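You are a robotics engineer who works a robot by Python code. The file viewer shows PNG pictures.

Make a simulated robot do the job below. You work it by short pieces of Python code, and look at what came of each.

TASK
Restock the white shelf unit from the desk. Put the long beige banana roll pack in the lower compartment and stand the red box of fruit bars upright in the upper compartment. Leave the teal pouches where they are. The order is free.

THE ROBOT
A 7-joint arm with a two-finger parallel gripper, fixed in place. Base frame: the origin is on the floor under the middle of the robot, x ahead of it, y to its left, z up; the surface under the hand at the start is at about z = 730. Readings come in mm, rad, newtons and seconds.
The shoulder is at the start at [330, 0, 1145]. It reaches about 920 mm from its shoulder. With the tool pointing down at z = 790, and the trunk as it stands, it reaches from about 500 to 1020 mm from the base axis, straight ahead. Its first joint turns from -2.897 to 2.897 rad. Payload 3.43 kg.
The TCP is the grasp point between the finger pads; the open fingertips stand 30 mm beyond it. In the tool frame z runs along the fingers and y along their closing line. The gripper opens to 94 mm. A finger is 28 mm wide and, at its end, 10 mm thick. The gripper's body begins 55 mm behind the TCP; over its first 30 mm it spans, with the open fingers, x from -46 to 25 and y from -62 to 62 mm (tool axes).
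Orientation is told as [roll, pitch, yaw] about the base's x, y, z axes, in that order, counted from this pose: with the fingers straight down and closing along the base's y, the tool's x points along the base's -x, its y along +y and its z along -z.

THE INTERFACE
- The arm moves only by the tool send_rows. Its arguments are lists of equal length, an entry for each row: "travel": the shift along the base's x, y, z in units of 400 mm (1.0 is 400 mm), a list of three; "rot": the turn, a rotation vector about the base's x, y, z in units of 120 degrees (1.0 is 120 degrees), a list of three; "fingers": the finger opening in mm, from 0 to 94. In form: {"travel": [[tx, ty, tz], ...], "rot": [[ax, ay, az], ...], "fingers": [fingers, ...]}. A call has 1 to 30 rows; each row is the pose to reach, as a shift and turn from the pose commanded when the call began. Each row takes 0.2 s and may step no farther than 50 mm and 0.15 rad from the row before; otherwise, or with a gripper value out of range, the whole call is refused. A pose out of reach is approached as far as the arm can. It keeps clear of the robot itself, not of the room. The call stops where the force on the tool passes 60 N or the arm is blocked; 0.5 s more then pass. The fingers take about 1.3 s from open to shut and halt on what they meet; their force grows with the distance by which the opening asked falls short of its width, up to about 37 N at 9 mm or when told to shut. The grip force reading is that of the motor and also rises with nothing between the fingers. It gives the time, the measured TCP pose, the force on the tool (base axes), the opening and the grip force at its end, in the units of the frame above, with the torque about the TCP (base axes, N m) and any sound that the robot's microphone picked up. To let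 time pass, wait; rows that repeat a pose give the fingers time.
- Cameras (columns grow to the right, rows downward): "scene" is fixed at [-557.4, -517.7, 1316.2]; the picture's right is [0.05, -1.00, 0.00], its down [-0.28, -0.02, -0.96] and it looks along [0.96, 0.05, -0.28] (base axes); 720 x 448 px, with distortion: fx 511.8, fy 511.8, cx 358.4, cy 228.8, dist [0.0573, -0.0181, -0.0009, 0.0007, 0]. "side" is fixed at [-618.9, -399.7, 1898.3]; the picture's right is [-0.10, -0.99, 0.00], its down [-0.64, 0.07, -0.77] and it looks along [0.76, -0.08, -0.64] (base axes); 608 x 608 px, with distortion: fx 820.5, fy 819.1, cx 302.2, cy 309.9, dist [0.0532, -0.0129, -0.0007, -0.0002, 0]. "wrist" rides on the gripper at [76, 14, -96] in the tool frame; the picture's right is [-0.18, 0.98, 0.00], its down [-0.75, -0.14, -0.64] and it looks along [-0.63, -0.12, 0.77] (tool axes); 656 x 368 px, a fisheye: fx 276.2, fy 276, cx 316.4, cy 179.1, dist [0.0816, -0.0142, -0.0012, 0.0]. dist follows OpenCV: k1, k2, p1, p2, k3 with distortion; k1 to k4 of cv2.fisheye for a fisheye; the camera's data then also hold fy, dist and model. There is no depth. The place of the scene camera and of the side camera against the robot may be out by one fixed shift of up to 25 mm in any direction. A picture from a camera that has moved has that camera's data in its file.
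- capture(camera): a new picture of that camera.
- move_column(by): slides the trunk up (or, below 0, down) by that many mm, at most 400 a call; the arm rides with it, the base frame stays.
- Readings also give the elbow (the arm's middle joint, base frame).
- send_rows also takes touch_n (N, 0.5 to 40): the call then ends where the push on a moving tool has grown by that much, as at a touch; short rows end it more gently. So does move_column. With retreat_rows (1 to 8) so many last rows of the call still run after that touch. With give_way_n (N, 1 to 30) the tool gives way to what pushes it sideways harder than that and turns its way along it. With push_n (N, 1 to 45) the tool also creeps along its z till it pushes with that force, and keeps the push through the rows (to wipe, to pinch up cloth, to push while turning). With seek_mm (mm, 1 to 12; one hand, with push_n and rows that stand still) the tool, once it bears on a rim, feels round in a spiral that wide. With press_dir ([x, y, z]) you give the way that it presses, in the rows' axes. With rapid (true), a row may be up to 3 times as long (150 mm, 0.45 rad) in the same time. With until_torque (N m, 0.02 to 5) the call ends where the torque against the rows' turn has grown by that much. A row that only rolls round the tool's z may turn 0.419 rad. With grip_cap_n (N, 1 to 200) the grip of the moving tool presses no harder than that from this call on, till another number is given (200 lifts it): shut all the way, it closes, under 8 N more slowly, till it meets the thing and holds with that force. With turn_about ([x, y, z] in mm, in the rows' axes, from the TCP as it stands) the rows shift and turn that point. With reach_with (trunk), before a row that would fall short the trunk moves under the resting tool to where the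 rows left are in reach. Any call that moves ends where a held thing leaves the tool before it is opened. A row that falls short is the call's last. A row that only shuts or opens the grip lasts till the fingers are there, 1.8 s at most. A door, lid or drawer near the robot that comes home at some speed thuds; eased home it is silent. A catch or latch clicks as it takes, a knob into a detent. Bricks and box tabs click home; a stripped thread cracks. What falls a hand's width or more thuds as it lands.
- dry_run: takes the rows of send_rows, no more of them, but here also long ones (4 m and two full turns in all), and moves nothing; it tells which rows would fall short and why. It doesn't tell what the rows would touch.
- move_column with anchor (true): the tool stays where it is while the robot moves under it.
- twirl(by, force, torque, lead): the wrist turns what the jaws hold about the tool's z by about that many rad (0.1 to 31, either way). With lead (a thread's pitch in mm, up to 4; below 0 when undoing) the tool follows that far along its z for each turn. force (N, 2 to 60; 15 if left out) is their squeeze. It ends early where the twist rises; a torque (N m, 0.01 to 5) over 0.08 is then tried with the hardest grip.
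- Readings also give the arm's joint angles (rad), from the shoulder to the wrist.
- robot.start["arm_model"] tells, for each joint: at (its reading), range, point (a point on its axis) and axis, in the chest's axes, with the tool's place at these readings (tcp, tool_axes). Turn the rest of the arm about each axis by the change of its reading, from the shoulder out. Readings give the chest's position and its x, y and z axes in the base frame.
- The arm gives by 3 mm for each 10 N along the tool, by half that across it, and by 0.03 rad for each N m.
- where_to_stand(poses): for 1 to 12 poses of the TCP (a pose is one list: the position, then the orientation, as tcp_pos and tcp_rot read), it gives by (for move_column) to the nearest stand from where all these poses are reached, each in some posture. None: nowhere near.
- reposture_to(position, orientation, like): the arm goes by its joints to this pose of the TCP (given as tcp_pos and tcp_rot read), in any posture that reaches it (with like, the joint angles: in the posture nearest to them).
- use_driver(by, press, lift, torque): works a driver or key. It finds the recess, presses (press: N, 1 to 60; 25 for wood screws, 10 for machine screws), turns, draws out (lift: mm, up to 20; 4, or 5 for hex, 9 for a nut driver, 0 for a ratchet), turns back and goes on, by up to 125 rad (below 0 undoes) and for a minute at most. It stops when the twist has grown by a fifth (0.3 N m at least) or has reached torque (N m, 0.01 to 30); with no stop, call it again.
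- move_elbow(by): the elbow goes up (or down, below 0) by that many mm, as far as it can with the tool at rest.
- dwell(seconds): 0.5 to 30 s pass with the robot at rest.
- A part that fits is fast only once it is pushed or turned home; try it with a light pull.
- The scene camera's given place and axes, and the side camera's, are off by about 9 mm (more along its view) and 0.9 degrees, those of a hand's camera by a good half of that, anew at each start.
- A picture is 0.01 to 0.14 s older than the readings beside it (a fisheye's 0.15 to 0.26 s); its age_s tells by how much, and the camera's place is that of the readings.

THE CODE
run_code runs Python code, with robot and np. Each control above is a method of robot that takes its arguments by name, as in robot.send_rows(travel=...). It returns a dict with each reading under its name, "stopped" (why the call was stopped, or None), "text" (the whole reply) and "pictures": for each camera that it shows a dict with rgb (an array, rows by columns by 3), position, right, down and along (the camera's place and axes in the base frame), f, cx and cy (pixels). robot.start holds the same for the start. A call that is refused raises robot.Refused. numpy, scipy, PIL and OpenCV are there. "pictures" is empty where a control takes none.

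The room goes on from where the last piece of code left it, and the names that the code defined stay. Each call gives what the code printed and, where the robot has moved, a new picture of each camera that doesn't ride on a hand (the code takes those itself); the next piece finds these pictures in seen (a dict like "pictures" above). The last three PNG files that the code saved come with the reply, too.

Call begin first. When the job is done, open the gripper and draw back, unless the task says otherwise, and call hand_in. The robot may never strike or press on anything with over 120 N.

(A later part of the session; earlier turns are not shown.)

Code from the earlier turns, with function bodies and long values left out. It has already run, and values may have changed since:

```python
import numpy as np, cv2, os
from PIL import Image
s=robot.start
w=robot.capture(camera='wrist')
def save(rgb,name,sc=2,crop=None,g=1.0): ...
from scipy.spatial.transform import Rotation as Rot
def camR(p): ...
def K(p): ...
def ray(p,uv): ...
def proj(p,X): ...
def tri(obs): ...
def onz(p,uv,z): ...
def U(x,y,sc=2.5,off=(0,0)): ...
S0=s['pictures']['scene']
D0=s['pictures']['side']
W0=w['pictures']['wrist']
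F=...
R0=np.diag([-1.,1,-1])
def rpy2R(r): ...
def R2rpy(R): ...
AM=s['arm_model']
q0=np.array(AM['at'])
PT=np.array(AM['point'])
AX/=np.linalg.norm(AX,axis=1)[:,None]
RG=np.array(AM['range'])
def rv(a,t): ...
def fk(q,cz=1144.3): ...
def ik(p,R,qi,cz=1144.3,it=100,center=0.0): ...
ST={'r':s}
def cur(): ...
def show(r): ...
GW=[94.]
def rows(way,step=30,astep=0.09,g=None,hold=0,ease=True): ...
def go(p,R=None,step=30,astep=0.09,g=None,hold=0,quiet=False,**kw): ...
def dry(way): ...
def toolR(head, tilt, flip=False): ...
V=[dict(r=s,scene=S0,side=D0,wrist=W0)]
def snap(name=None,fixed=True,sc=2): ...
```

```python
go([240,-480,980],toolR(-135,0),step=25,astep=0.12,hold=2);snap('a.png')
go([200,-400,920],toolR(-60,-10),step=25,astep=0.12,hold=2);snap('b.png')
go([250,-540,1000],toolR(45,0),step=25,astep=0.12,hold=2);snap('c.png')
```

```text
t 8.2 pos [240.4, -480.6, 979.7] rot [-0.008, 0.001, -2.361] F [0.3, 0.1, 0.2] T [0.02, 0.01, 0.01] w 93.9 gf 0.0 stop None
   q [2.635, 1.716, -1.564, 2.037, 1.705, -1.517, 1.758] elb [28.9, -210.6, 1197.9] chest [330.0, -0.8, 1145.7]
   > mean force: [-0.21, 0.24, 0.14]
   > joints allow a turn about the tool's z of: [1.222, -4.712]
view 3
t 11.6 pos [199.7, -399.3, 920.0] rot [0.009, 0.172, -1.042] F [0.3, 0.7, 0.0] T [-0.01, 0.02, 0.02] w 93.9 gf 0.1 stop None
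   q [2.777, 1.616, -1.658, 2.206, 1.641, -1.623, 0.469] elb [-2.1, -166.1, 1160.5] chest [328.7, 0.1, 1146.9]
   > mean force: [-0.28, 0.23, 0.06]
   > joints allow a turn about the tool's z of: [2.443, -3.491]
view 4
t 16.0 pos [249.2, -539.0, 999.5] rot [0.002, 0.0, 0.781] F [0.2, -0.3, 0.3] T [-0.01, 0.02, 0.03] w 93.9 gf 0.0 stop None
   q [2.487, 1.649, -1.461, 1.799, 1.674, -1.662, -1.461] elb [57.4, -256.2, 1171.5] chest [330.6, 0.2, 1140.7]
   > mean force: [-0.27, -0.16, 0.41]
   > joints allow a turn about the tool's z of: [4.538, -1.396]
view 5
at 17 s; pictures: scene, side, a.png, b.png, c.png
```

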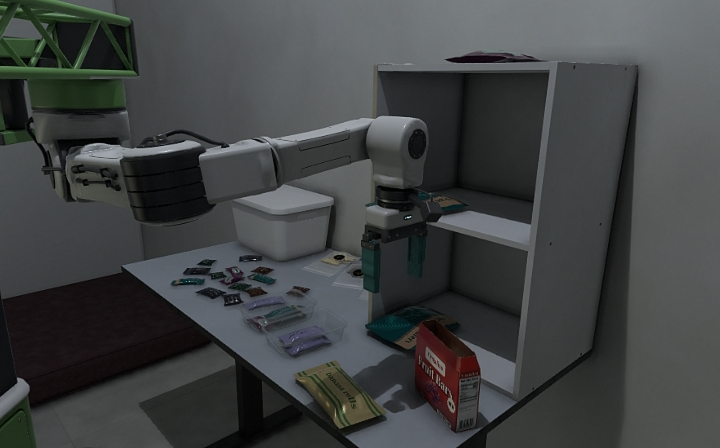

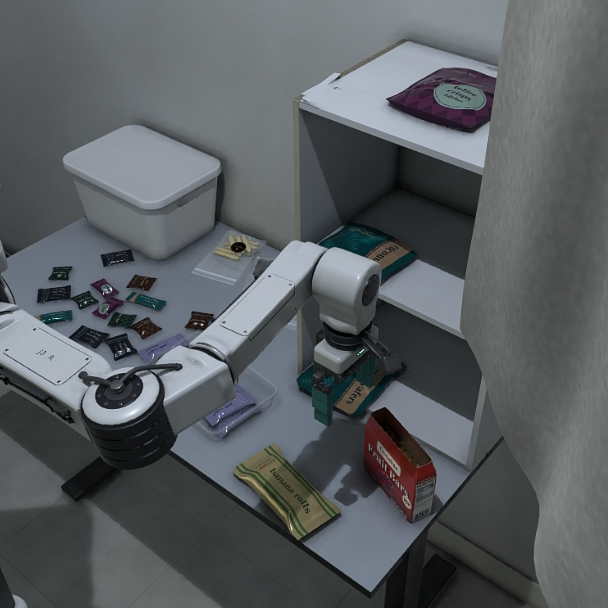

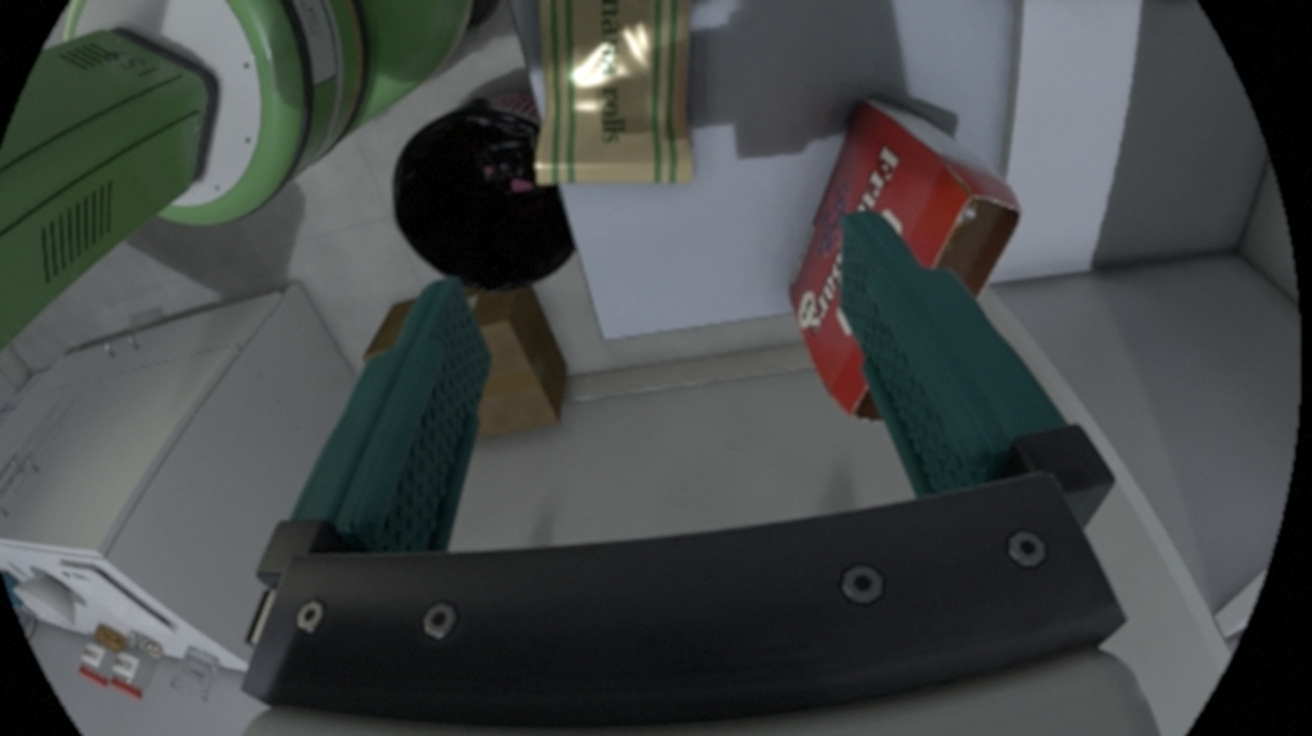

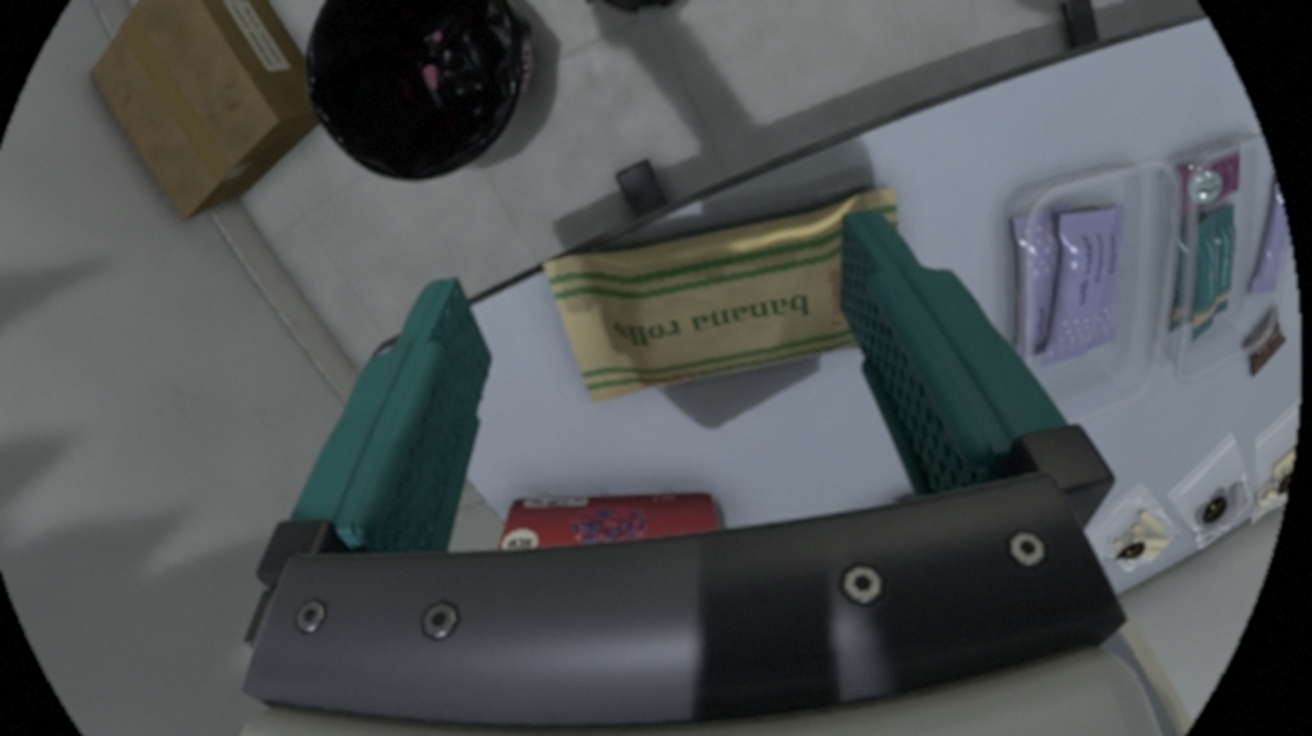

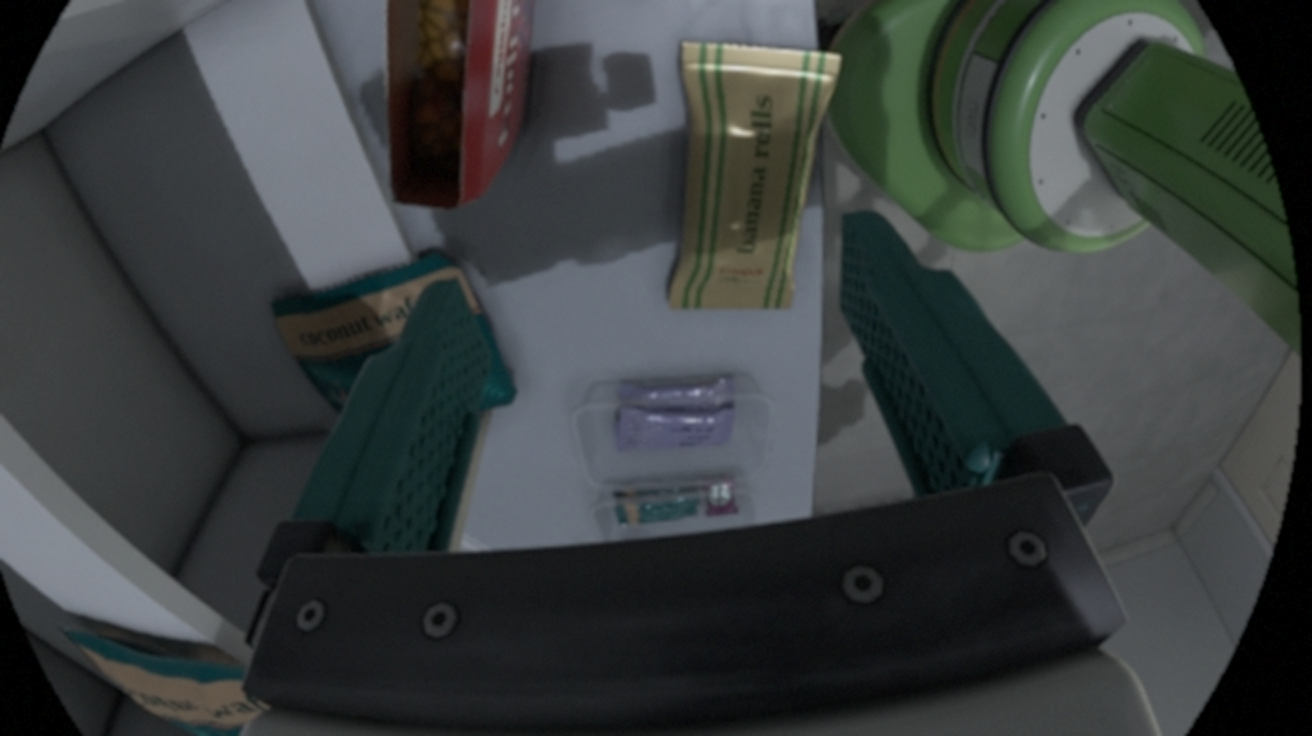

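```python
from scipy.optimize import least_squares
OB=[]
def addw(i,d):
    for k,uv in d.items(): OB.append((i,'wrist',k,U(*uv,sc=2)))
addw(0,dict(ban2=(612,36),deskFL=(1073,328),midBR=(140,370),midFR=(152,125),lowFR=(318,48),pouchU1=(575,312),pouchU2=(333,352)))
addw(1,dict(ban1=(765,78),ban2=(702,158),ban3=(528,38),deskFL=(1185,359),midFR=(200,412),lowFR=(358,210),pouchL1=(690,308),pouchL2=(518,370),lowBL=(590,478),boxT2=(463,245),boxT3=(326,142),boxT4=(342,115),midBR=(245,592)))
addw(2,dict(ban1=(915,25),ban2=(888,153),ban3=(624,128),deskFR=(428,42),boxT2=(685,402),boxT1=(696,367),pouchL2=(781,458)))
addw(3,dict(ban3=(692,181),ban4=(536,185),deskFR=(605,338),lowBR=(1238,251),boxT1=(972,197),boxT2=(1019,211),box3=(866,99),boxT4=(855,415)))
addw(4,dict(ban1=(895,188),ban3=(595,400),ban4=(544,262),box1=(515,495),box3=(712,493)))
addw(5,dict(ban1=(790,308),ban2=(670,307),ban3=(683,42),ban4=(841,54),lowBR=(46,130),lowBL=(245,441),pouchL1=(514,398),pouchL2=(273,300),boxT2=(394,201),boxT1=(459,205)))
for k,(a,b) in F.items():
    if k.startswith('tip'):continue
    OB.append((0,'scene',k,U(*a)));OB.append((0,'side',k,U(*b)))
for k,a in dict(deskFL=(303,666),lowBL=(1125,725),midFR=(1325,611),lowFR=(1284,984)).items():OB.append((0,'scene',k,U(*a)))
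for k,a in dict(deskFR=(927,1482),lowFR=(1166,1160)).items():OB.append((0,'side',k,U(*a)))
TOB=[(0,'scene',[0,52,30],U(724,241)),(0,'scene',[0,-52,30],U(873,243)),(0,'side',[0,52,30],U(508,518)),(0,'side',[0,-52,30],U(697,509))]
CAL={c:np.zeros(6) for c in ['wrist','scene','side']}
def cc(p,c,cal=None):
    x=(cal or CAL)[c];Rm=camR(p);q={k:v for k,v in p.items()}
    q['position']=np.array(p['position'])+Rm.T@x[:3];Rn=Rot.from_rotvec(x[3:]).as_matrix()@Rm
    q['right'],q['down'],q['along']=Rn;return q
def BA():
    global CAL,P
    names=sorted({o[2] for o in OB});names=[n for n in names if sum(o[2]==n for o in OB)>1]
    X0=np.array([tri([(cc(V[i][c],c),uv) for i,c,k,uv in OB if k==n])[0] for n in names])
    def res(x):
        cal={c:x[6*j:6*j+6] for j,c in enumerate(['wrist','scene','side'])};X=x[18:].reshape(-1,3);out=[];cache={}
        def g(i,c):
            if (i,c) not in cache: cache[i,c]=cc(V[i][c],c,cal)
            return cache[i,c]
        for i,c,k,uv in OB:
            if k in names: out.append(proj(g(i,c),X[names.index(k)])[0]-uv)
        for i,c,t,uv in TOB:
            r=V[i]['r'];out.append(proj(g(i,c),np.array(r['tcp_pos'])+rpy2R(r['tcp_rot'])@np.array(t,float))[0]-uv)
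        return np.r_[np.ravel(out),cal['wrist']/([4]*3+[.008]*3),cal['scene']/([15]*3+[.015]*3),cal['side']/([15]*3+[.015]*3)]
    so=least_squares(res,np.r_[np.concatenate([CAL[c] for c in ['wrist','scene','side']]),X0.ravel()],loss='soft_l1',x_scale='jac')
    CAL={c:so.x[6*j:6*j+6] for j,c in enumerate(['wrist','scene','side'])};P=dict(zip(names,so.x[18:].reshape(-1,3)))
    for c in CAL:print(c,CAL[c][:3],np.degrees(CAL[c][3:]))
    e=so.fun[:-18].reshape(-1,2);ob=[o for o in OB if o[2] in names]+TOB
    print('rms',np.sqrt((e**2).mean()),[(o[:3],ee.round(1).tolist()) for o,ee in zip(ob,e) if np.linalg.norm(ee)>2])
    for n in names:print(n,P[n].round(1))
BA()
```

```text
wrist [-2.75 -1.09  6.84] [-0.06  0.37 -0.1 ]
scene [-6.75 14.26 13.98] [-0.09 -0.84  0.74]
side [-2.35 -8.52  5.19] [ 0.45  0.55 -0.12]
rms 0.590019814446479 [((4, 'wrist', 'box1'), [0.2, 2.8]), ((0, 'side', 'ban3'), [0.4, -2.0])]
ban1 [ 318.5 -355.3  748.4]
ban2 [ 371.  -431.4  749.1]
ban3 [ 213.7 -534.5  747.1]
ban4 [ 161.6 -456.6  752.8]
botFR [ 278.  -772.3  742.5]
box1 [ 186.7 -649.3  735.3]
box2 [ 194.3 -684.3  740.3]
box3 [ 318.1 -591.3  734.7]
boxT1 [ 313.4 -594.9  871.5]
boxT2 [ 325.9 -620.9  871. ]
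boxT3 [ 205.8 -674.8  870.3]
boxT4 [ 195.6 -649.7  870. ]
deskFL [912.5 276.2 728.6]
deskFR [  69.7 -562.2  732.6]
lowBL [ 759.6 -712.4  749.7]
lowBR [ 492.8 -963.5  750.8]
lowFR [ 290.3 -767.6  746.2]
midBL [ 756.8 -711.6 1034.9]
midBR [ 502.1 -980.9 1034.5]
midFR [ 290.5 -767.2 1034. ]
pouchL1 [ 520.7 -488.6  752.7]
pouchL2 [ 537.9 -707.6  753.2]
pouchU1 [ 530.6 -483.2 1034.9]
pouchU2 [ 523.2 -702.1 1043.5]
topFL [ 567.4 -493.8 1324.3]
at 17 s; pictures: none, as the robot has not moved
```

```python
O=np.array([290.,-767,0]);ha=np.radians(44.5);uu=np.array([np.cos(ha),np.sin(ha),0]);dd=np.array([np.sin(ha),-np.cos(ha),0]);ZZ=np.array([0,0,1.])
def SH(u,d,z): return O+u*uu+d*dd+z*ZZ
def toSH(X): X=np.array(X,float)-O;return np.stack([X@uu,X@dd,X@ZZ],-1)
def ortho(p,c,center,head,z,half=(150,100),sc=4,name=None,grid=20):
    # picture right = heading head, up = head+90
    a=np.radians(head);e1=np.array([np.cos(a),np.sin(a),0]);e2=np.array([-np.sin(a),np.cos(a),0])
    xs=np.arange(-half[0],half[0],1/sc);ys=np.arange(half[1],-half[1],-1/sc);Xg,Yg=np.meshgrid(xs,ys)
    X=np.array([center[0],center[1],z])+Xg[...,None]*e1+Yg[...,None]*e2
    uv=proj(cc(p,c),X.reshape(-1,3)).reshape(*Xg.shape,2).astype(np.float32)
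    im=cv2.remap(np.array(p['rgb']),uv[...,0],uv[...,1],cv2.INTER_CUBIC);im=(255*(im/255.)**0.75).astype(np.uint8)
    for x in range(-(half[0]//grid)*grid,half[0],grid):
        for y in range(-(half[1]//grid)*grid,half[1],grid):
            cv2.circle(im,(int((x+half[0])*sc),int((half[1]-y)*sc)),3 if (x or y) else 6,(0,255,255) if (x and y) else (255,0,255),-1)
    if name:Image.fromarray(im).save(name)
    return im
for n in P: print(n,toSH(P[n]).round(0))
go([260,-635,950],toolR(23.8,0),step=20,hold=2);v=snap('a.png')
ortho(v['wrist'],'wrist',(260,-635),23.8,871,half=(110,60),sc=5,name='b.png')
Image.fromarray(np.vstack([ortho(V[i]['wrist'],'wrist',(266,-444.5),33,749,half=(120,65),sc=4) for i in (2,5)])).save('c.png')
```

```text
ban1 [ 309. -274.  748.]
ban2 [ 293. -183.  749.]
ban3 [ 109. -219.  747.]
ban4 [ 126. -311.  753.]
botFR [-12.  -5. 743.]
box1 [   9. -156.  735.]
box2 [ -10. -126.  740.]
box3 [ 143. -106.  735.]
boxT1 [ 137. -106.  871.]
boxT2 [128. -79. 871.]
boxT3 [   5. -125.  870.]
boxT4 [  15. -150.  870.]
deskFL [1175. -308.  729.]
deskFR [ -14. -301.  733.]
lowBL [373. 290. 750.]
lowBR [  7. 282. 751.]
lowFR [ -0.   1. 746.]
midBL [ 372.  288. 1035.]
midBR [   1.  301. 1034.]
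midFR [   0.    0. 1034.]
pouchL1 [360. -37. 753.]
pouchL2 [218. 131. 753.]
pouchU1 [ 371.  -34. 1035.]
pouchU2 [ 212.  117. 1044.]
topFL [ 389.   -0. 1324.]
t 18.4 pos [261.8, -634.9, 951.6] rot [-0.006, 0.005, 0.413] F [0.6, -0.1, 0.8] T [-0.03, -0.02, 0.01] w 93.9 gf 0.0 stop None
   q [2.234, 1.581, -1.538, 1.354, 1.566, -1.6, -1.292] elb [130.6, -315.4, 1143.0] chest [330.1, 0.6, 1140.3]
   > mean force: [0.13, -0.68, -0.29]
   > joints allow a turn about the tool's z of: [4.363, -1.571]
view 6
at 19 s; pictures: scene, side, a.png, b.png, c.png
```

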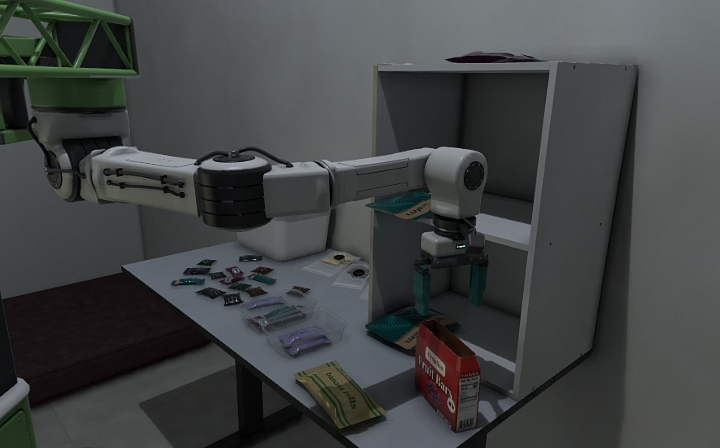

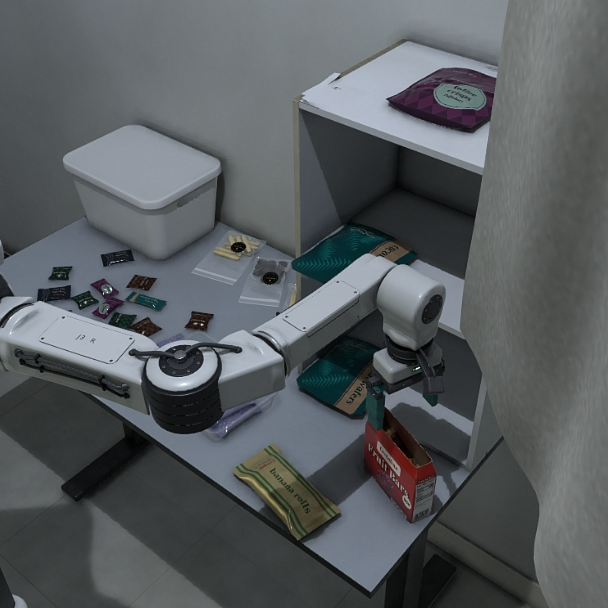

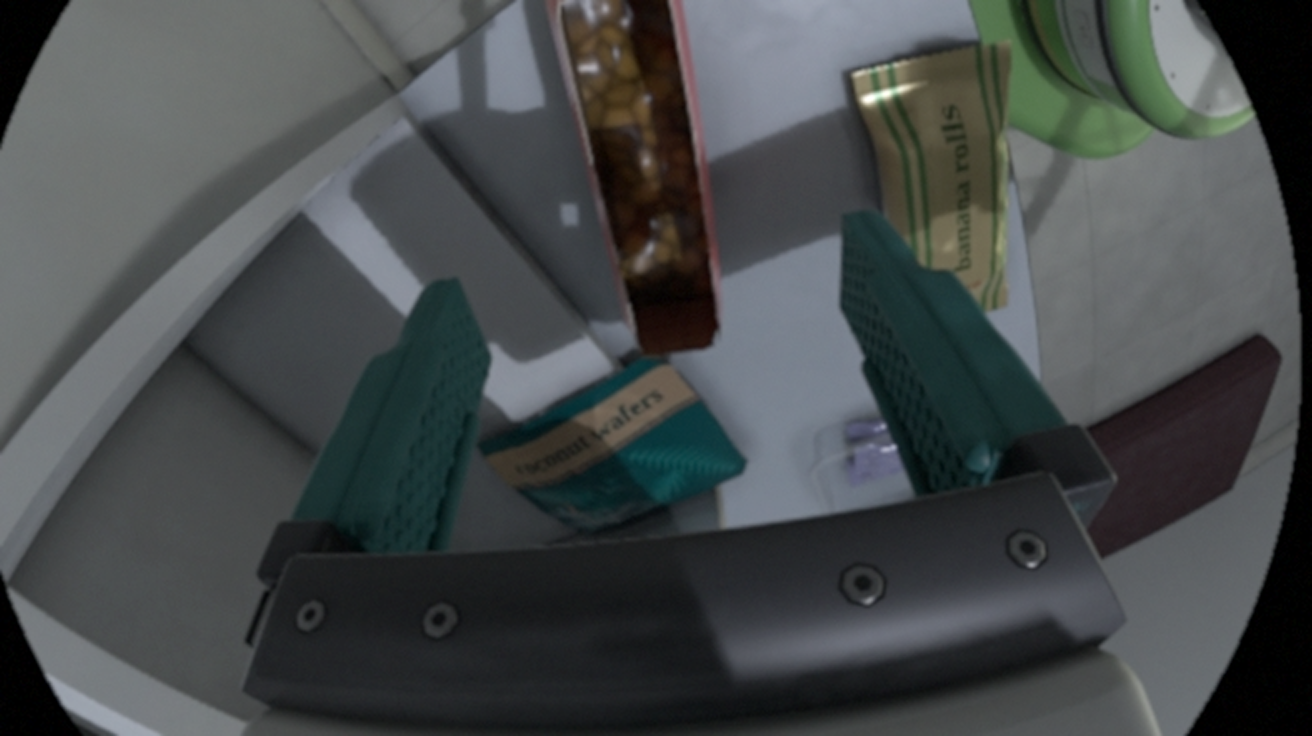

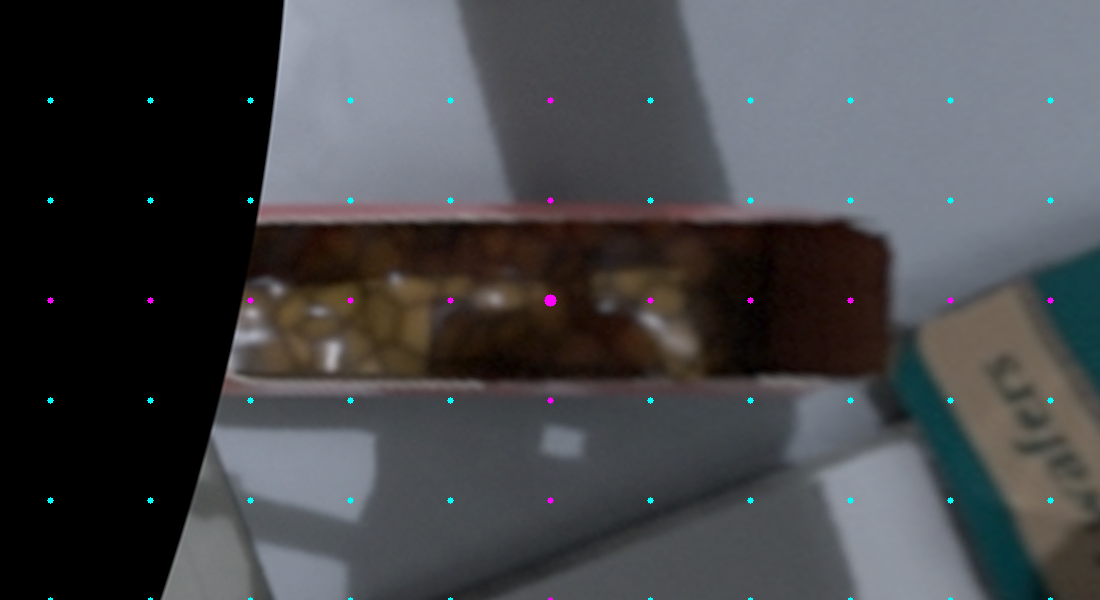

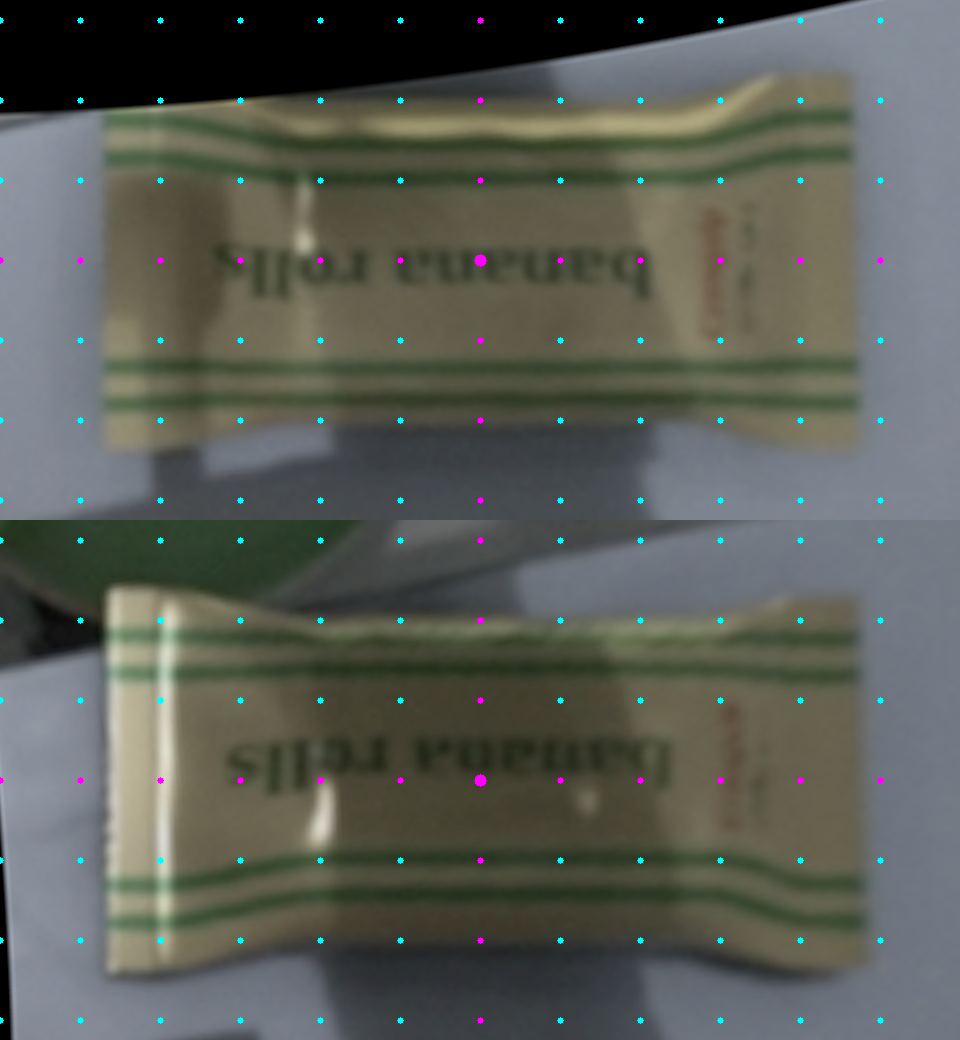

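```python
BOXES={'wallR':([-16,0,731],[0,300,1325]),'wallL':([372,0,731],[389,300,1325]),'top':([-16,0,1308],[389,300,1325]),'mid':([0,0,1017],[372,300,1034]),'bot':([0,0,731],[372,300,748]),
'back':([-16,288,731],[389,300,1325]),'desk':([-14,-305,700],[1175,300,731]),'pouchU':([205,-60,1030],[375,135,1075]),'pouchL':([205,-60,740],[375,140,790]),'tubs':([375,-280,731],[600,-80,785])}
def spheres(q,cz):
    p,R,pts,axs=fk(q,cz);S=[]
    def seg(n,a,b,r,k=6):
        for f in np.linspace(0,1,k):S.append((n,a+(b-a)*f,r))
    seg('upper',pts[1],pts[3],62);seg('elbow',pts[3]-axs[3]*25,pts[3]+axs[3]*25,68,2)
    w5=pts[4]+axs[4]*((pts[5]-pts[4])@axs[4])
    seg('fore',pts[3],pts[4],55,3);seg('fore',pts[4],w5,48);seg('wrist',w5,pts[5],55,3);seg('wrist',pts[5],pts[6],48,3)
    for y in np.linspace(-50,50,5):
        for x in (-30,10):
            for z in (-70,-105):S.append(('hand',p+R@np.array([x,y,z]),17))
    S.append(('cam',p+R@np.array([84,15,-105]),30))
    return S
def clear(q,cz,n=3,extra={}):
    S=spheres(q,cz);X=toSH([a[1] for a in S]);r=np.array([a[2] for a in S]);out=[]
    for k,(lo,hi) in {**BOXES,**extra}.items():
        dist=np.linalg.norm(np.maximum(0,np.maximum(np.array(lo)-X,X-np.array(hi))),axis=1)-r;i=dist.argmin();out.append((round(dist[i]),k,S[i][0]))
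    return sorted(out)[:n]
def plan(way,q,cz,center=0.05):
    pp,Rp,_,_=fk(q,cz)
    for p,R in way:
        p=np.array(p,float);d=Rot.from_matrix(R@Rp.T).as_rotvec();worst=(999,)
        for f in np.linspace(0,1,9)[1:]:
            q,e,a=ik(pp+(p-pp)*f,Rot.from_rotvec(d*f).as_matrix()@Rp,q,cz,it=25,center=center);worst=min(worst,clear(q,cz)[0])
        print(toSH(p).round(0),'q',q,'err',round(e,1),round(a,3),'elb',fk(q,cz)[2][3].round(0),clear(q,cz),'worst',worst);pp,Rp=p,R
    return q
qn=np.array(ST['r']['joint angles'])
for cz in (1140,1000):
  for hd in (-45.5,-60):
    for fl in (False,True):
        print('cz',cz,'head',hd,'flip',fl)
        way=[(SH(85,-115,950),toolR(-45,0))]
        if fl: way+=[(SH(85,-170,950),toolR(-135,0)),(SH(85,-170,950),toolR(hd,0,True))]
        Rg=toolR(hd,65,fl)
        way+=[(SH(85,-230,860),Rg),(SH(85,-140,820),Rg),(SH(100,-140,1150),Rg),(SH(100,90,1125),Rg)]
        plan(way,qn,cz)
```

```text
m')
[  85. -140.  820.] q [ 2.71  1.38 -1.9   1.68  2.16 -0.21  2.25] err 0.0 0.0 elb [  18. -185. 1058.] [(74, 'desk', 'hand'), (153, 'pouchL', 'hand'), (182, 'wallR', 'cam')] worst (74, 'desk', 'hand')
[ 100. -140. 1150.] q [ 2.82  1.96 -1.55  1.89  2.33 -0.36  2.71] err 0.0 0.0 elb [  18. -145. 1282.] [(166, 'pouchU', 'hand'), (173, 'top', 'cam'), (187, 'wallR', 'cam')] worst (116, 'desk', 'hand')
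[ 100.   90. 1125.] q [ 2.15  1.93 -1.82  1.32  2.31 -0.32  2.78] err 0.0 0.0 elb [ 169. -314. 1262.] [(32, 'top', 'cam'), (33, 'wallR', 'hand'), (59, 'pouchU', 'hand')] worst (29, 'top', 'cam')
cz 1140 head -60 flip False
[  85. -115.  950.] q [ 2.25  1.62 -1.59  1.41  1.62 -1.56 -0.06] err 0.0 0.0 elb [ 127. -312. 1157.] [(55, 'pouchU', 'wrist'), (68, 'mid', 'hand'), (75, 'wallR', 'hand')] worst (38, 'mid', 'hand')
[  85. -230.  860.] q [ 2.54  0.32 -0.61  2.01  0.93 -1.33 -0.58] err 0.0 0.0 elb [ 224. -101.  797.] [(78, 'desk', 'cam'), (151, 'tubs', 'fore'), (226, 'pouchU', 'hand')] worst (70, 'pouchU', 'hand')
[  85. -140.  820.] q [ 1.76  0.33  0.1   1.81  0.73 -1.27 -0.71] err 0.0 0.0 elb [ 298. -152.  801.] [(27, 'desk', 'cam'), (58, 'tubs', 'fore'), (135, 'pouchL', 'hand')] worst (27, 'desk', 'cam')
[ 100. -140. 1150.] q [ 1.95  0.88 -0.16  2.05  0.79 -1.76 -0.08] err 0.0 0.0 elb [ 222. -290.  931.] [(116, 'tubs', 'elbow'), (139, 'desk', 'elbow'), (151, 'pouchU', 'hand')] worst (39, 'tubs', 'elbow')
[ 100.   90. 1125.] q [ 1.72  1.07 -0.4   1.44  0.59 -1.27 -0.04] err 0.0 0.0 elb [ 295. -341.  992.] [(31, 'pouchU', 'cam'), (38, 'mid', 'cam'), (47, 'wallR', 'hand')] worst (31, 'pouchU', 'cam')
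cz 1140 head -60 flip True
[  85. -115.  950.] q [ 2.25  1.62 -1.59  1.41  1.62 -1.56 -0.06] err 0.0 0.0 elb [ 127. -312. 1157.] [(55, 'pouchU', 'wrist'), (68, 'mid', 'hand'), (75, 'wallR', 'hand')] worst (38, 'mid', 'hand')
[  85. -170.  950.] q [ 2.41  1.64 -1.61  1.59  1.64 -1.53  1.54] err 0.0 0.0 elb [  81. -276. 1166.] [(72, 'pouchU', 'cam'), (103, 'mid', 'hand'), (115, 'wallR', 'hand')] worst (59, 'pouchU', 'wrist')
[  85. -170.  950.] q [ 2.12  2.15 -2.36  1.53  2.35 -0.96  3.  ] err 0.0 0.089 elb [ 183. -291. 1322.] [(62, 'mid', 'cam'), (76, 'wallR', 'cam'), (79, 'pouchU', 'wrist')] worst (49, 'pouchU', 'cam')
[  85. -230.  860.] q [ 2.81  1.73 -2.16  1.99  2.37  0.25  2.35] err 0.0 0.0 elb [  -8. -152. 1177.] [(114, 'desk', 'hand'), (219, 'tubs', 'hand'), (230, 'pouchL', 'hand')] worst (84, 'mid', 'cam')
[  85. -140.  820.] q [ 2.55  1.64 -2.19  1.79  2.5   0.31  2.28] err 0.0 0.0 elb [  39. -233. 1145.] [(74, 'desk', 'hand'), (136, 'pouchL', 'hand'), (176, 'pouchU', 'cam')] worst (74, 'desk', 'hand')
[ 100. -140. 1150.] q [ 2.73  2.16 -1.84  1.99  2.76  0.04  2.65] err 55.1 0.186 elb [  59. -159. 1339.] [(128, 'pouchU', 'hand'), (194, 'mid', 'hand'), (194, 'wallR', 'cam')] worst (116, 'desk', 'hand')
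[ 100.   90. 1125.] q [ 1.91  2.16 -2.37  1.4   2.82  0.03  2.81] err 54.7 0.08 elb [ 247. -313. 1325.] [(16, 'pouchU', 'hand'), (23, 'mid', 'hand'), (52, 'wallR', 'hand')] worst (1, 'pouchU', 'hand')
cz 1000 head -45.5 flip False
[  85. -115.  950.] q [ 2.22  1.82 -1.47  1.29  1.78 -1.73 -0.11] err 0.0 0.0 elb [ 145. -310. 1095.] [(54, 'pouchU', 'wrist'), (68, 'mid', 'hand'), (75, 'wallR', 'hand')] worst (24, 'pouchU', 'wrist')
[  85. -230.  860.] q [ 2.53  0.65 -0.55  2.01  1.28 -1.55 -0.44] err 0.0 0.0 elb [ 137. -160.  724.] [(82, 'desk', 'cam'), (175, 'tubs', 'elbow'), (241, 'pouchU', 'hand')] worst (71, 'pouchU', 'hand')
[  85. -140.  820.] q [ 2.05  0.59 -0.18  1.87  1.01 -1.57 -0.57] err 0.0 0.0 elb [ 228. -213.  711.] [(27, 'desk', 'cam'), (71, 'tubs', 'elbow'), (154, 'pouchL', 'hand')] worst (27, 'desk', 'cam')
[ 100. -140. 1150.] q [ 2.23  1.3  -0.37  1.76  1.34 -1.63 -0.01] err 0.0 0.0 elb [ 119. -300.  934.] [(163, 'desk', 'elbow'), (167, 'pouchU', 'hand'), (180, 'wallR', 'hand')] worst (35, 'desk', 'elbow')
[ 100.   90. 1125.] q [ 1.84  1.47 -0.55  1.16  1.13 -1.29 -0.18] err 0.0 0.0 elb [ 249. -365.  996.] [(33, 'wallR', 'hand'), (42, 'mid', 'cam'), (62, 'pouchU', 'cam')] worst (33, 'wallR', 'hand')
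cz 1000 head -45.5 flip True
[  85. -115.  950.] q [ 2.22  1.82 -1.47  1.29  1.78 -1.73 -0.11] err 0.0 0.0 elb [ 145. -310. 1095.] [(54, 'pouchU', 'wrist'), (68, 'mid', 'hand'), (75, 'wallR', 'hand')] worst (24, 'pouchU', 'wrist')
[  85. -170.  950.] q [ 2.38  1.83 -1.45  1.48  1.82 -1.71  1.49] err 0.0 0.0 elb [  97. -274. 1099.] [(72, 'pouchU', 'cam'), (103, 'mid', 'hand'), (115, 'wallR', 'hand')] worst (57, 'pouchU', 'wrist')
[  85. -170.  950.] q [ 2.38  1.97 -1.62  1.47  1.98 -1.56  3.  ] err 0.0 0.017 elb [ 110. -265. 1143.] [(58, 'mid', 'cam'), (82, 'wallR', 'cam'), (86, 'pouchU', 'wrist')] worst (47, 'pouchU', 'cam')
[  85. -230.  860.] q [ 2.86  1.7  -1.71  1.99  2.31 -0.34  2.39] err 77.9 0.14 elb [ -13. -138. 1043.] [(114, 'desk', 'hand'), (168, 'pouchU', 'cam'), (190, 'pouchL', 'hand')] worst (81, 'mid', 'cam')
[  85. -140.  820.] q [ 2.73  1.7  -1.84  1.85  2.28 -0.18  2.45] err 0.0 0.0 elb [   7. -181. 1039.] [(74, 'desk', 'hand'), (153, 'pouchL', 'hand'), (182, 'wallR', 'cam')] worst (74, 'desk', 'hand')
[ 100. -140. 1150.] q [ 2.78  1.93 -1.2   1.73  2.18 -0.73  2.95] err 0.0 0.0 elb [  22. -154. 1142.] [(166, 'pouchU', 'hand'), (173, 'top', 'cam'), (187, 'wallR', 'cam')] worst (116, 'desk', 'hand')
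[ 100.   90. 1125.] q [ 2.13  1.9  -1.41  1.16  1.98 -0.71  2.97] err 0.0 0.0 elb [ 177. -317. 1126.] [(32, 'top', 'cam'), (33, 'wallR', 'hand'), (59, 'pouchU', 'hand')] worst (29, 'top', 'cam')
cz 1000 head -60 flip False
[  85. -115.  950.] q [ 2.22  1.82 -1.47  1.29  1.78 -1.73 -0.11] err 0.0 0.0 elb [ 145. -310. 1095.] [(54, 'pouchU', 'wrist'), (68, 'mid', 'hand'), (75, 'wallR', 'hand')] worst (24, 'pouchU', 'wrist')
[  85. -230.  860.] q [ 2.5   0.56 -0.58  2.15  0.99 -1.49 -0.25] err 0.0 0.0 elb [ 163. -150.  703.] [(78, 'desk', 'cam'), (162, 'tubs', 'elbow'), (226, 'pouchU', 'hand')] worst (70, 'pouchU', 'hand')
[  85. -140.  820.] q [ 1.9   0.5  -0.09  1.99  0.72 -1.49 -0.42] err 0.0 0.0 elb [ 265. -201.  693.] [(14, 'desk', 'fore'), (58, 'tubs', 'elbow'), (135, 'pouchL', 'hand')] worst (14, 'desk', 'fore')
[ 100. -140. 1150.] q [ 2.17  1.26 -0.39  1.89  1.05 -1.69  0.18] err 0.0 0.0 elb [ 138. -309.  919.] [(140, 'desk', 'elbow'), (151, 'pouchU', 'hand'), (171, 'tubs', 'elbow')] worst (6, 'desk', 'elbow')
[ 100.   90. 1125.] q [ 1.83  1.42 -0.61  1.3   0.83 -1.28  0.13] err 0.0 0.0 elb [ 257. -365.  974.] [(31, 'pouchU', 'cam'), (38, 'mid', 'cam'), (47, 'wallR', 'hand')] worst (31, 'pouchU', 'cam')
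cz 1000 head -60 flip True
[  85. -115.  950.] q [ 2.22  1.82 -1.47  1.29  1.78 -1.73 -0.11] err 0.0 0.0 elb [ 145. -310. 1095.] [(54, 'pouchU', 'wrist'), (68, 'mid', 'hand'), (75, 'wallR', 'hand')] worst (24, 'pouchU', 'wrist')
[  85. -170.  950.] q [ 2.38  1.83 -1.45  1.48  1.82 -1.71  1.49] err 0.0 0.0 elb [  97. -274. 1099.] [(72, 'pouchU', 'cam'), (103, 'mid', 'hand'), (115, 'wallR', 'hand')] worst (57, 'pouchU', 'wrist')
[  85. -170.  950.] q [ 2.28  2.16 -2.    1.44  2.3  -1.32  3.  ] err 29.6 0.122 elb [ 152. -264. 1195.] [(59, 'mid', 'cam'), (70, 'pouchU', 'wrist'), (76, 'wallR', 'cam')] worst (49, 'pouchU', 'cam')
[  85. -230.  860.] q [ 2.86  2.03 -1.98  2.11  2.49  0.16  2.51] err 11.7 0.021 elb [  14. -128. 1150.] [(114, 'desk', 'hand'), (214, 'tubs', 'hand'), (222, 'pouchL', 'hand')] worst (82, 'mid', 'cam')
[  85. -140.  820.] q [ 2.58  1.99 -2.12  1.95  2.63  0.28  2.44] err 0.0 0.0 elb [  55. -214. 1133.] [(74, 'desk', 'hand'), (136, 'pouchL', 'hand'), (176, 'pouchU', 'cam')] worst (74, 'desk', 'hand')
[ 100. -140. 1150.] q [ 2.86  2.16 -1.53  1.86  2.46 -0.25  3.  ] err 58.1 0.184 elb [  47. -121. 1209.] [(144, 'pouchU', 'hand'), (198, 'wallR', 'cam'), (202, 'mid', 'hand')] worst (116, 'desk', 'hand')
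[ 100.   90. 1125.] q [ 1.97  2.16 -2.24  1.34  2.68 -0.2   3.  ] err 164.4 0.229 elb [ 233. -308. 1188.] [(-33, 'pouchU', 'wrist'), (-22, 'mid', 'wrist'), (49, 'wallR', 'hand')] worst (-33, 'pouchU', 'wrist')
at 19 s; pictures: none, as the robot has not moved
```

```python
cS=cc(S0,'scene');cD=cc(D0,'side')
print('pouchU front right',toSH(tri([(cS,U(1033,549)),(cD,U(893,750))])[0]))
print('pouchL front right',toSH(onz(cD,U(893,1040),750)),toSH(onz(cc(V[1]['wrist'],'wrist'),U(560,262,2),750)))
print('pouchU back left',toSH(onz(cD,U(875,556),1045)))
qn=np.array(ST['r']['joint angles'])
plan([([260,-635,835],toolR(23.8,0)),([260,-635,860],toolR(23.8,0)),(SH(80,-115,860),toolR(-45.5,0))],qn,1140)
go([260,-635,900],toolR(23.8,0),step=15,g=70,hold=2)
go([260,-635,835],toolR(23.8,0),step=10,g=70,hold=2,touch_n=4);v=snap('a.png')
```

```text
pouchU front right [ 221.24  -45.41 1037.84]
pouchL front right [215.94 -33.8  750.  ] [212.75 -25.83 750.  ]
pouchU back left [ 360.66  118.41 1045.  ]
[  71. -115.  835.] q [ 2.22  1.43 -1.66  1.3   1.45 -1.45 -1.32] err 0.0 0.0 elb [ 139. -315. 1084.] [(30, 'pouchU', 'wrist'), (53, 'mid', 'wrist'), (67, 'wallR', 'hand')] worst (29, 'pouchU', 'wrist')
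[  71. -115.  860.] q [ 2.23  1.46 -1.63  1.32  1.47 -1.49 -1.31] err 0.0 0.0 elb [ 136. -315. 1096.] [(30, 'pouchU', 'wrist'), (58, 'mid', 'wrist'), (67, 'wallR', 'hand')] worst (30, 'pouchU', 'wrist')
[  80. -115.  860.] q [ 2.24  1.46 -1.63  1.36  1.47 -1.49 -0.07] err 0.0 0.0 elb [ 132. -313. 1096.] [(24, 'pouchU', 'wrist'), (59, 'mid', 'wrist'), (73, 'wallR', 'hand')] worst (24, 'pouchU', 'wrist')
t 20.2 pos [258.0, -636.5, 898.4] rot [0.002, -0.004, 0.413] F [0.1, -0.6, -0.3] T [0.0, 0.0, 0.02] w 70.3 gf 0.2 stop None
   q [2.231, 1.522, -1.59, 1.33, 1.534, -1.539, -1.314] elb [131.3, -318.3, 1115.9] chest [330.5, -0.2, 1134.1]
   > mean force: [0.08, -0.08, -0.28]
   > joints allow a turn about the tool's z of: [4.363, -1.571]
t 23.2 pos [260.8, -635.0, 836.1] rot [0.005, -0.001, 0.42] F [-1.1, -0.1, 0.1] T [-0.03, -0.02, -0.01] w 70.3 gf 0.1 stop None
   q [2.213, 1.422, -1.649, 1.293, 1.45, -1.459, -1.325] elb [139.0, -318.4, 1081.0] chest [329.9, -0.1, 1140.8]
   > mean force: [0.19, 0.1, -0.06]
   > joints allow a turn about the tool's z of: [4.363, -1.571]
view 7
at 24 s; pictures: scene, side, a.png
```

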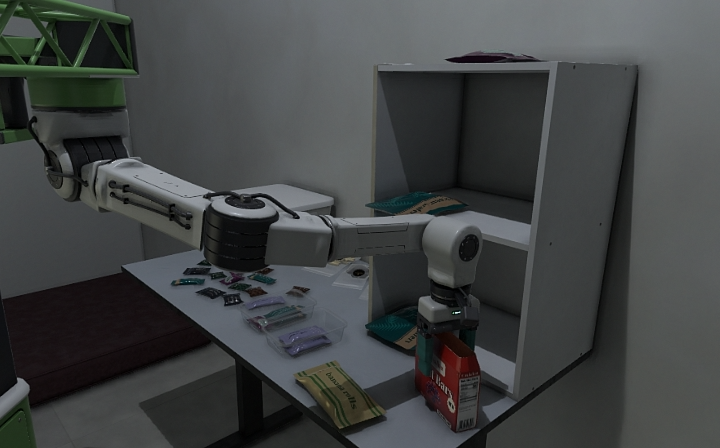

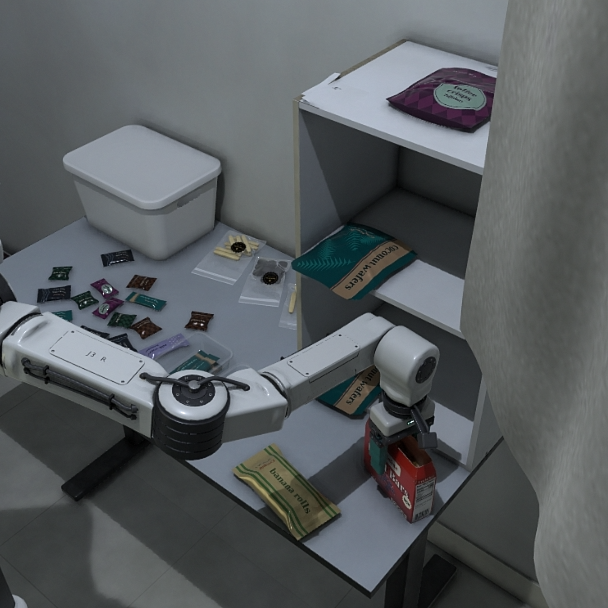

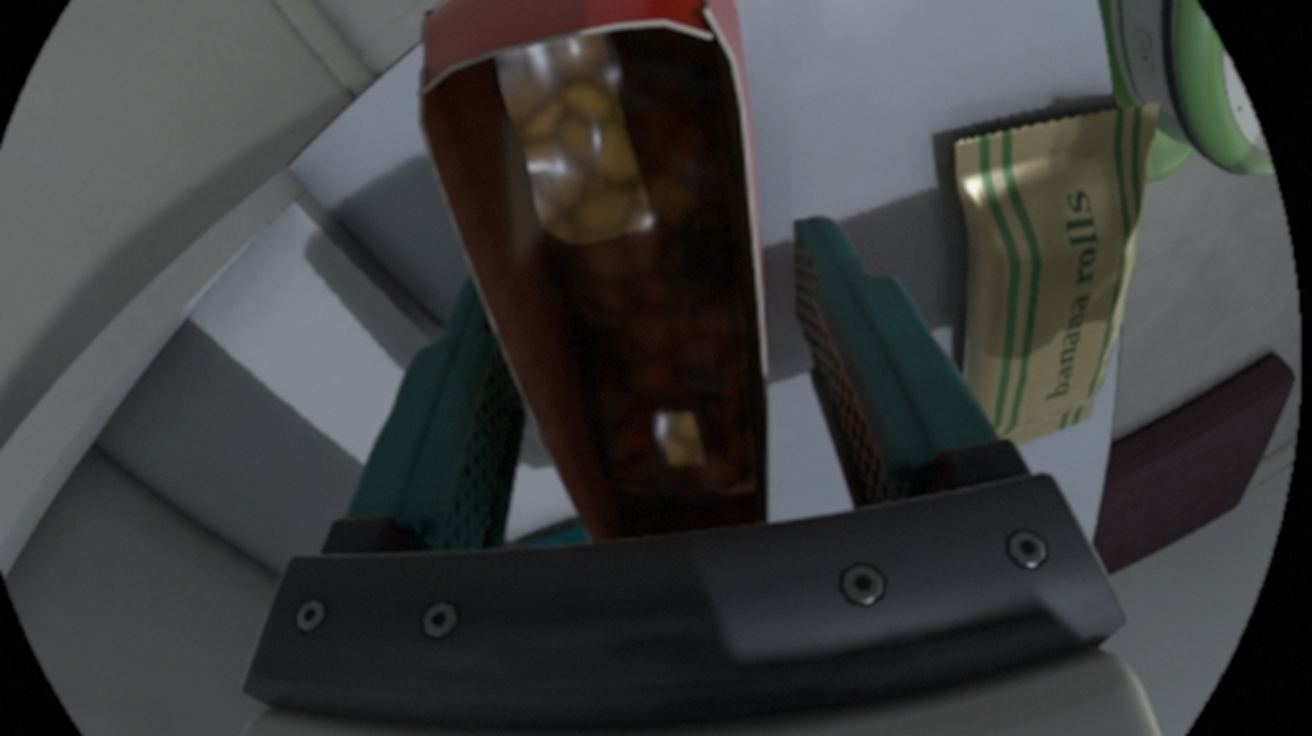

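```python
def grip(g,n=3,**kw):
    GW[0]=g;r=robot.send_rows(travel=[[0,0,0]]*n,rot=[[0,0,0]]*n,fingers=[g]*n,**kw);ST['r']=r;show(r);return r
def dw(t=1.0):
    r=robot.dwell(seconds=t);ST['r']=r;show(r);return r
dw(1)
grip(48,2)
grip(0,4,grip_cap_n=12)
dw(1)
p,R=cur();pg=p.copy()
go(p+[0,0,15],toolR(23.8,0),step=5,hold=2);dw(1);v=snap('a.png')
```

```text
t 24.7 pos [260.9, -635.0, 836.3] rot [0.005, -0.003, 0.42] F [0.4, -0.6, 0.8] T [0.02, -0.03, -0.03] w 70.3 gf 0.0 stop None
   q [2.213, 1.422, -1.649, 1.295, 1.45, -1.459, -1.325] elb [139.0, -318.4, 1081.0] chest [329.9, -0.1, 1140.8]
   > mean force: [-0.02, -0.11, 0.09]
t 25.7 pos [261.0, -635.2, 836.0] rot [0.005, -0.003, 0.42] F [0.7, 0.3, 0.0] T [0.0, 0.05, -0.04] w 50.0 gf 7.3 stop None
   q [2.213, 1.422, -1.649, 1.293, 1.45, -1.459, -1.326] elb [137.6, -318.0, 1081.3] chest [329.9, -0.2, 1140.8]
   > mean force: [0.07, -0.49, -0.1]
   > joints allow a turn about the tool's z of: [4.363, -1.571]
t 27.4 pos [260.0, -634.5, 835.8] rot [0.005, -0.003, 0.42] F [0.5, 0.7, 0.0] T [-0.02, -0.01, 0.03] w 49.9 gf 10.3 stop None
   q [2.217, 1.422, -1.649, 1.297, 1.45, -1.459, -1.325] elb [138.4, -317.4, 1081.5] chest [329.9, -0.2, 1140.8]
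   > mean force: [-0.06, 0.19, 0.05]
   > joints allow a turn about the tool's z of: [4.363, -1.571]
t 28.4 pos [260.0, -634.5, 835.9] rot [0.005, -0.003, 0.42] F [0.0, -0.3, -0.2] T [-0.01, 0.01, 0.0] w 49.9 gf 9.4 stop None
   q [2.217, 1.422, -1.649, 1.297, 1.45, -1.459, -1.325] elb [138.6, -317.6, 1083.6] chest [330.0, -0.2, 1140.8]
   > mean force: [0.06, -0.27, 0.18]
t 29.5 pos [260.7, -633.4, 851.3] rot [-0.003, 0.002, 0.417] F [0.2, 0.1, -0.5] T [0.03, -0.05, -0.02] w 49.9 gf 10.4 stop None
   q [2.227, 1.44, -1.632, 1.321, 1.456, -1.477, -1.314] elb [136.3, -314.5, 1090.4] chest [330.0, -0.2, 1140.8]
   > mean force: [-0.12, -0.07, -1.32]
   > joints allow a turn about the tool's z of: [4.363, -1.571]
t 30.5 pos [260.9, -633.5, 851.2] rot [-0.003, 0.002, 0.417] F [0.3, -0.5, 0.0] T [0.02, 0.01, 0.0] w 49.9 gf 10.0 stop None
   q [2.227, 1.438, -1.632, 1.321, 1.456, -1.477, -1.314] elb [136.3, -314.5, 1090.4] chest [330.0, -0.2, 1140.8]
   > mean force: [-0.07, -0.24, -1.75]
view 8
at 31 s; pictures: scene, side, a.png
```

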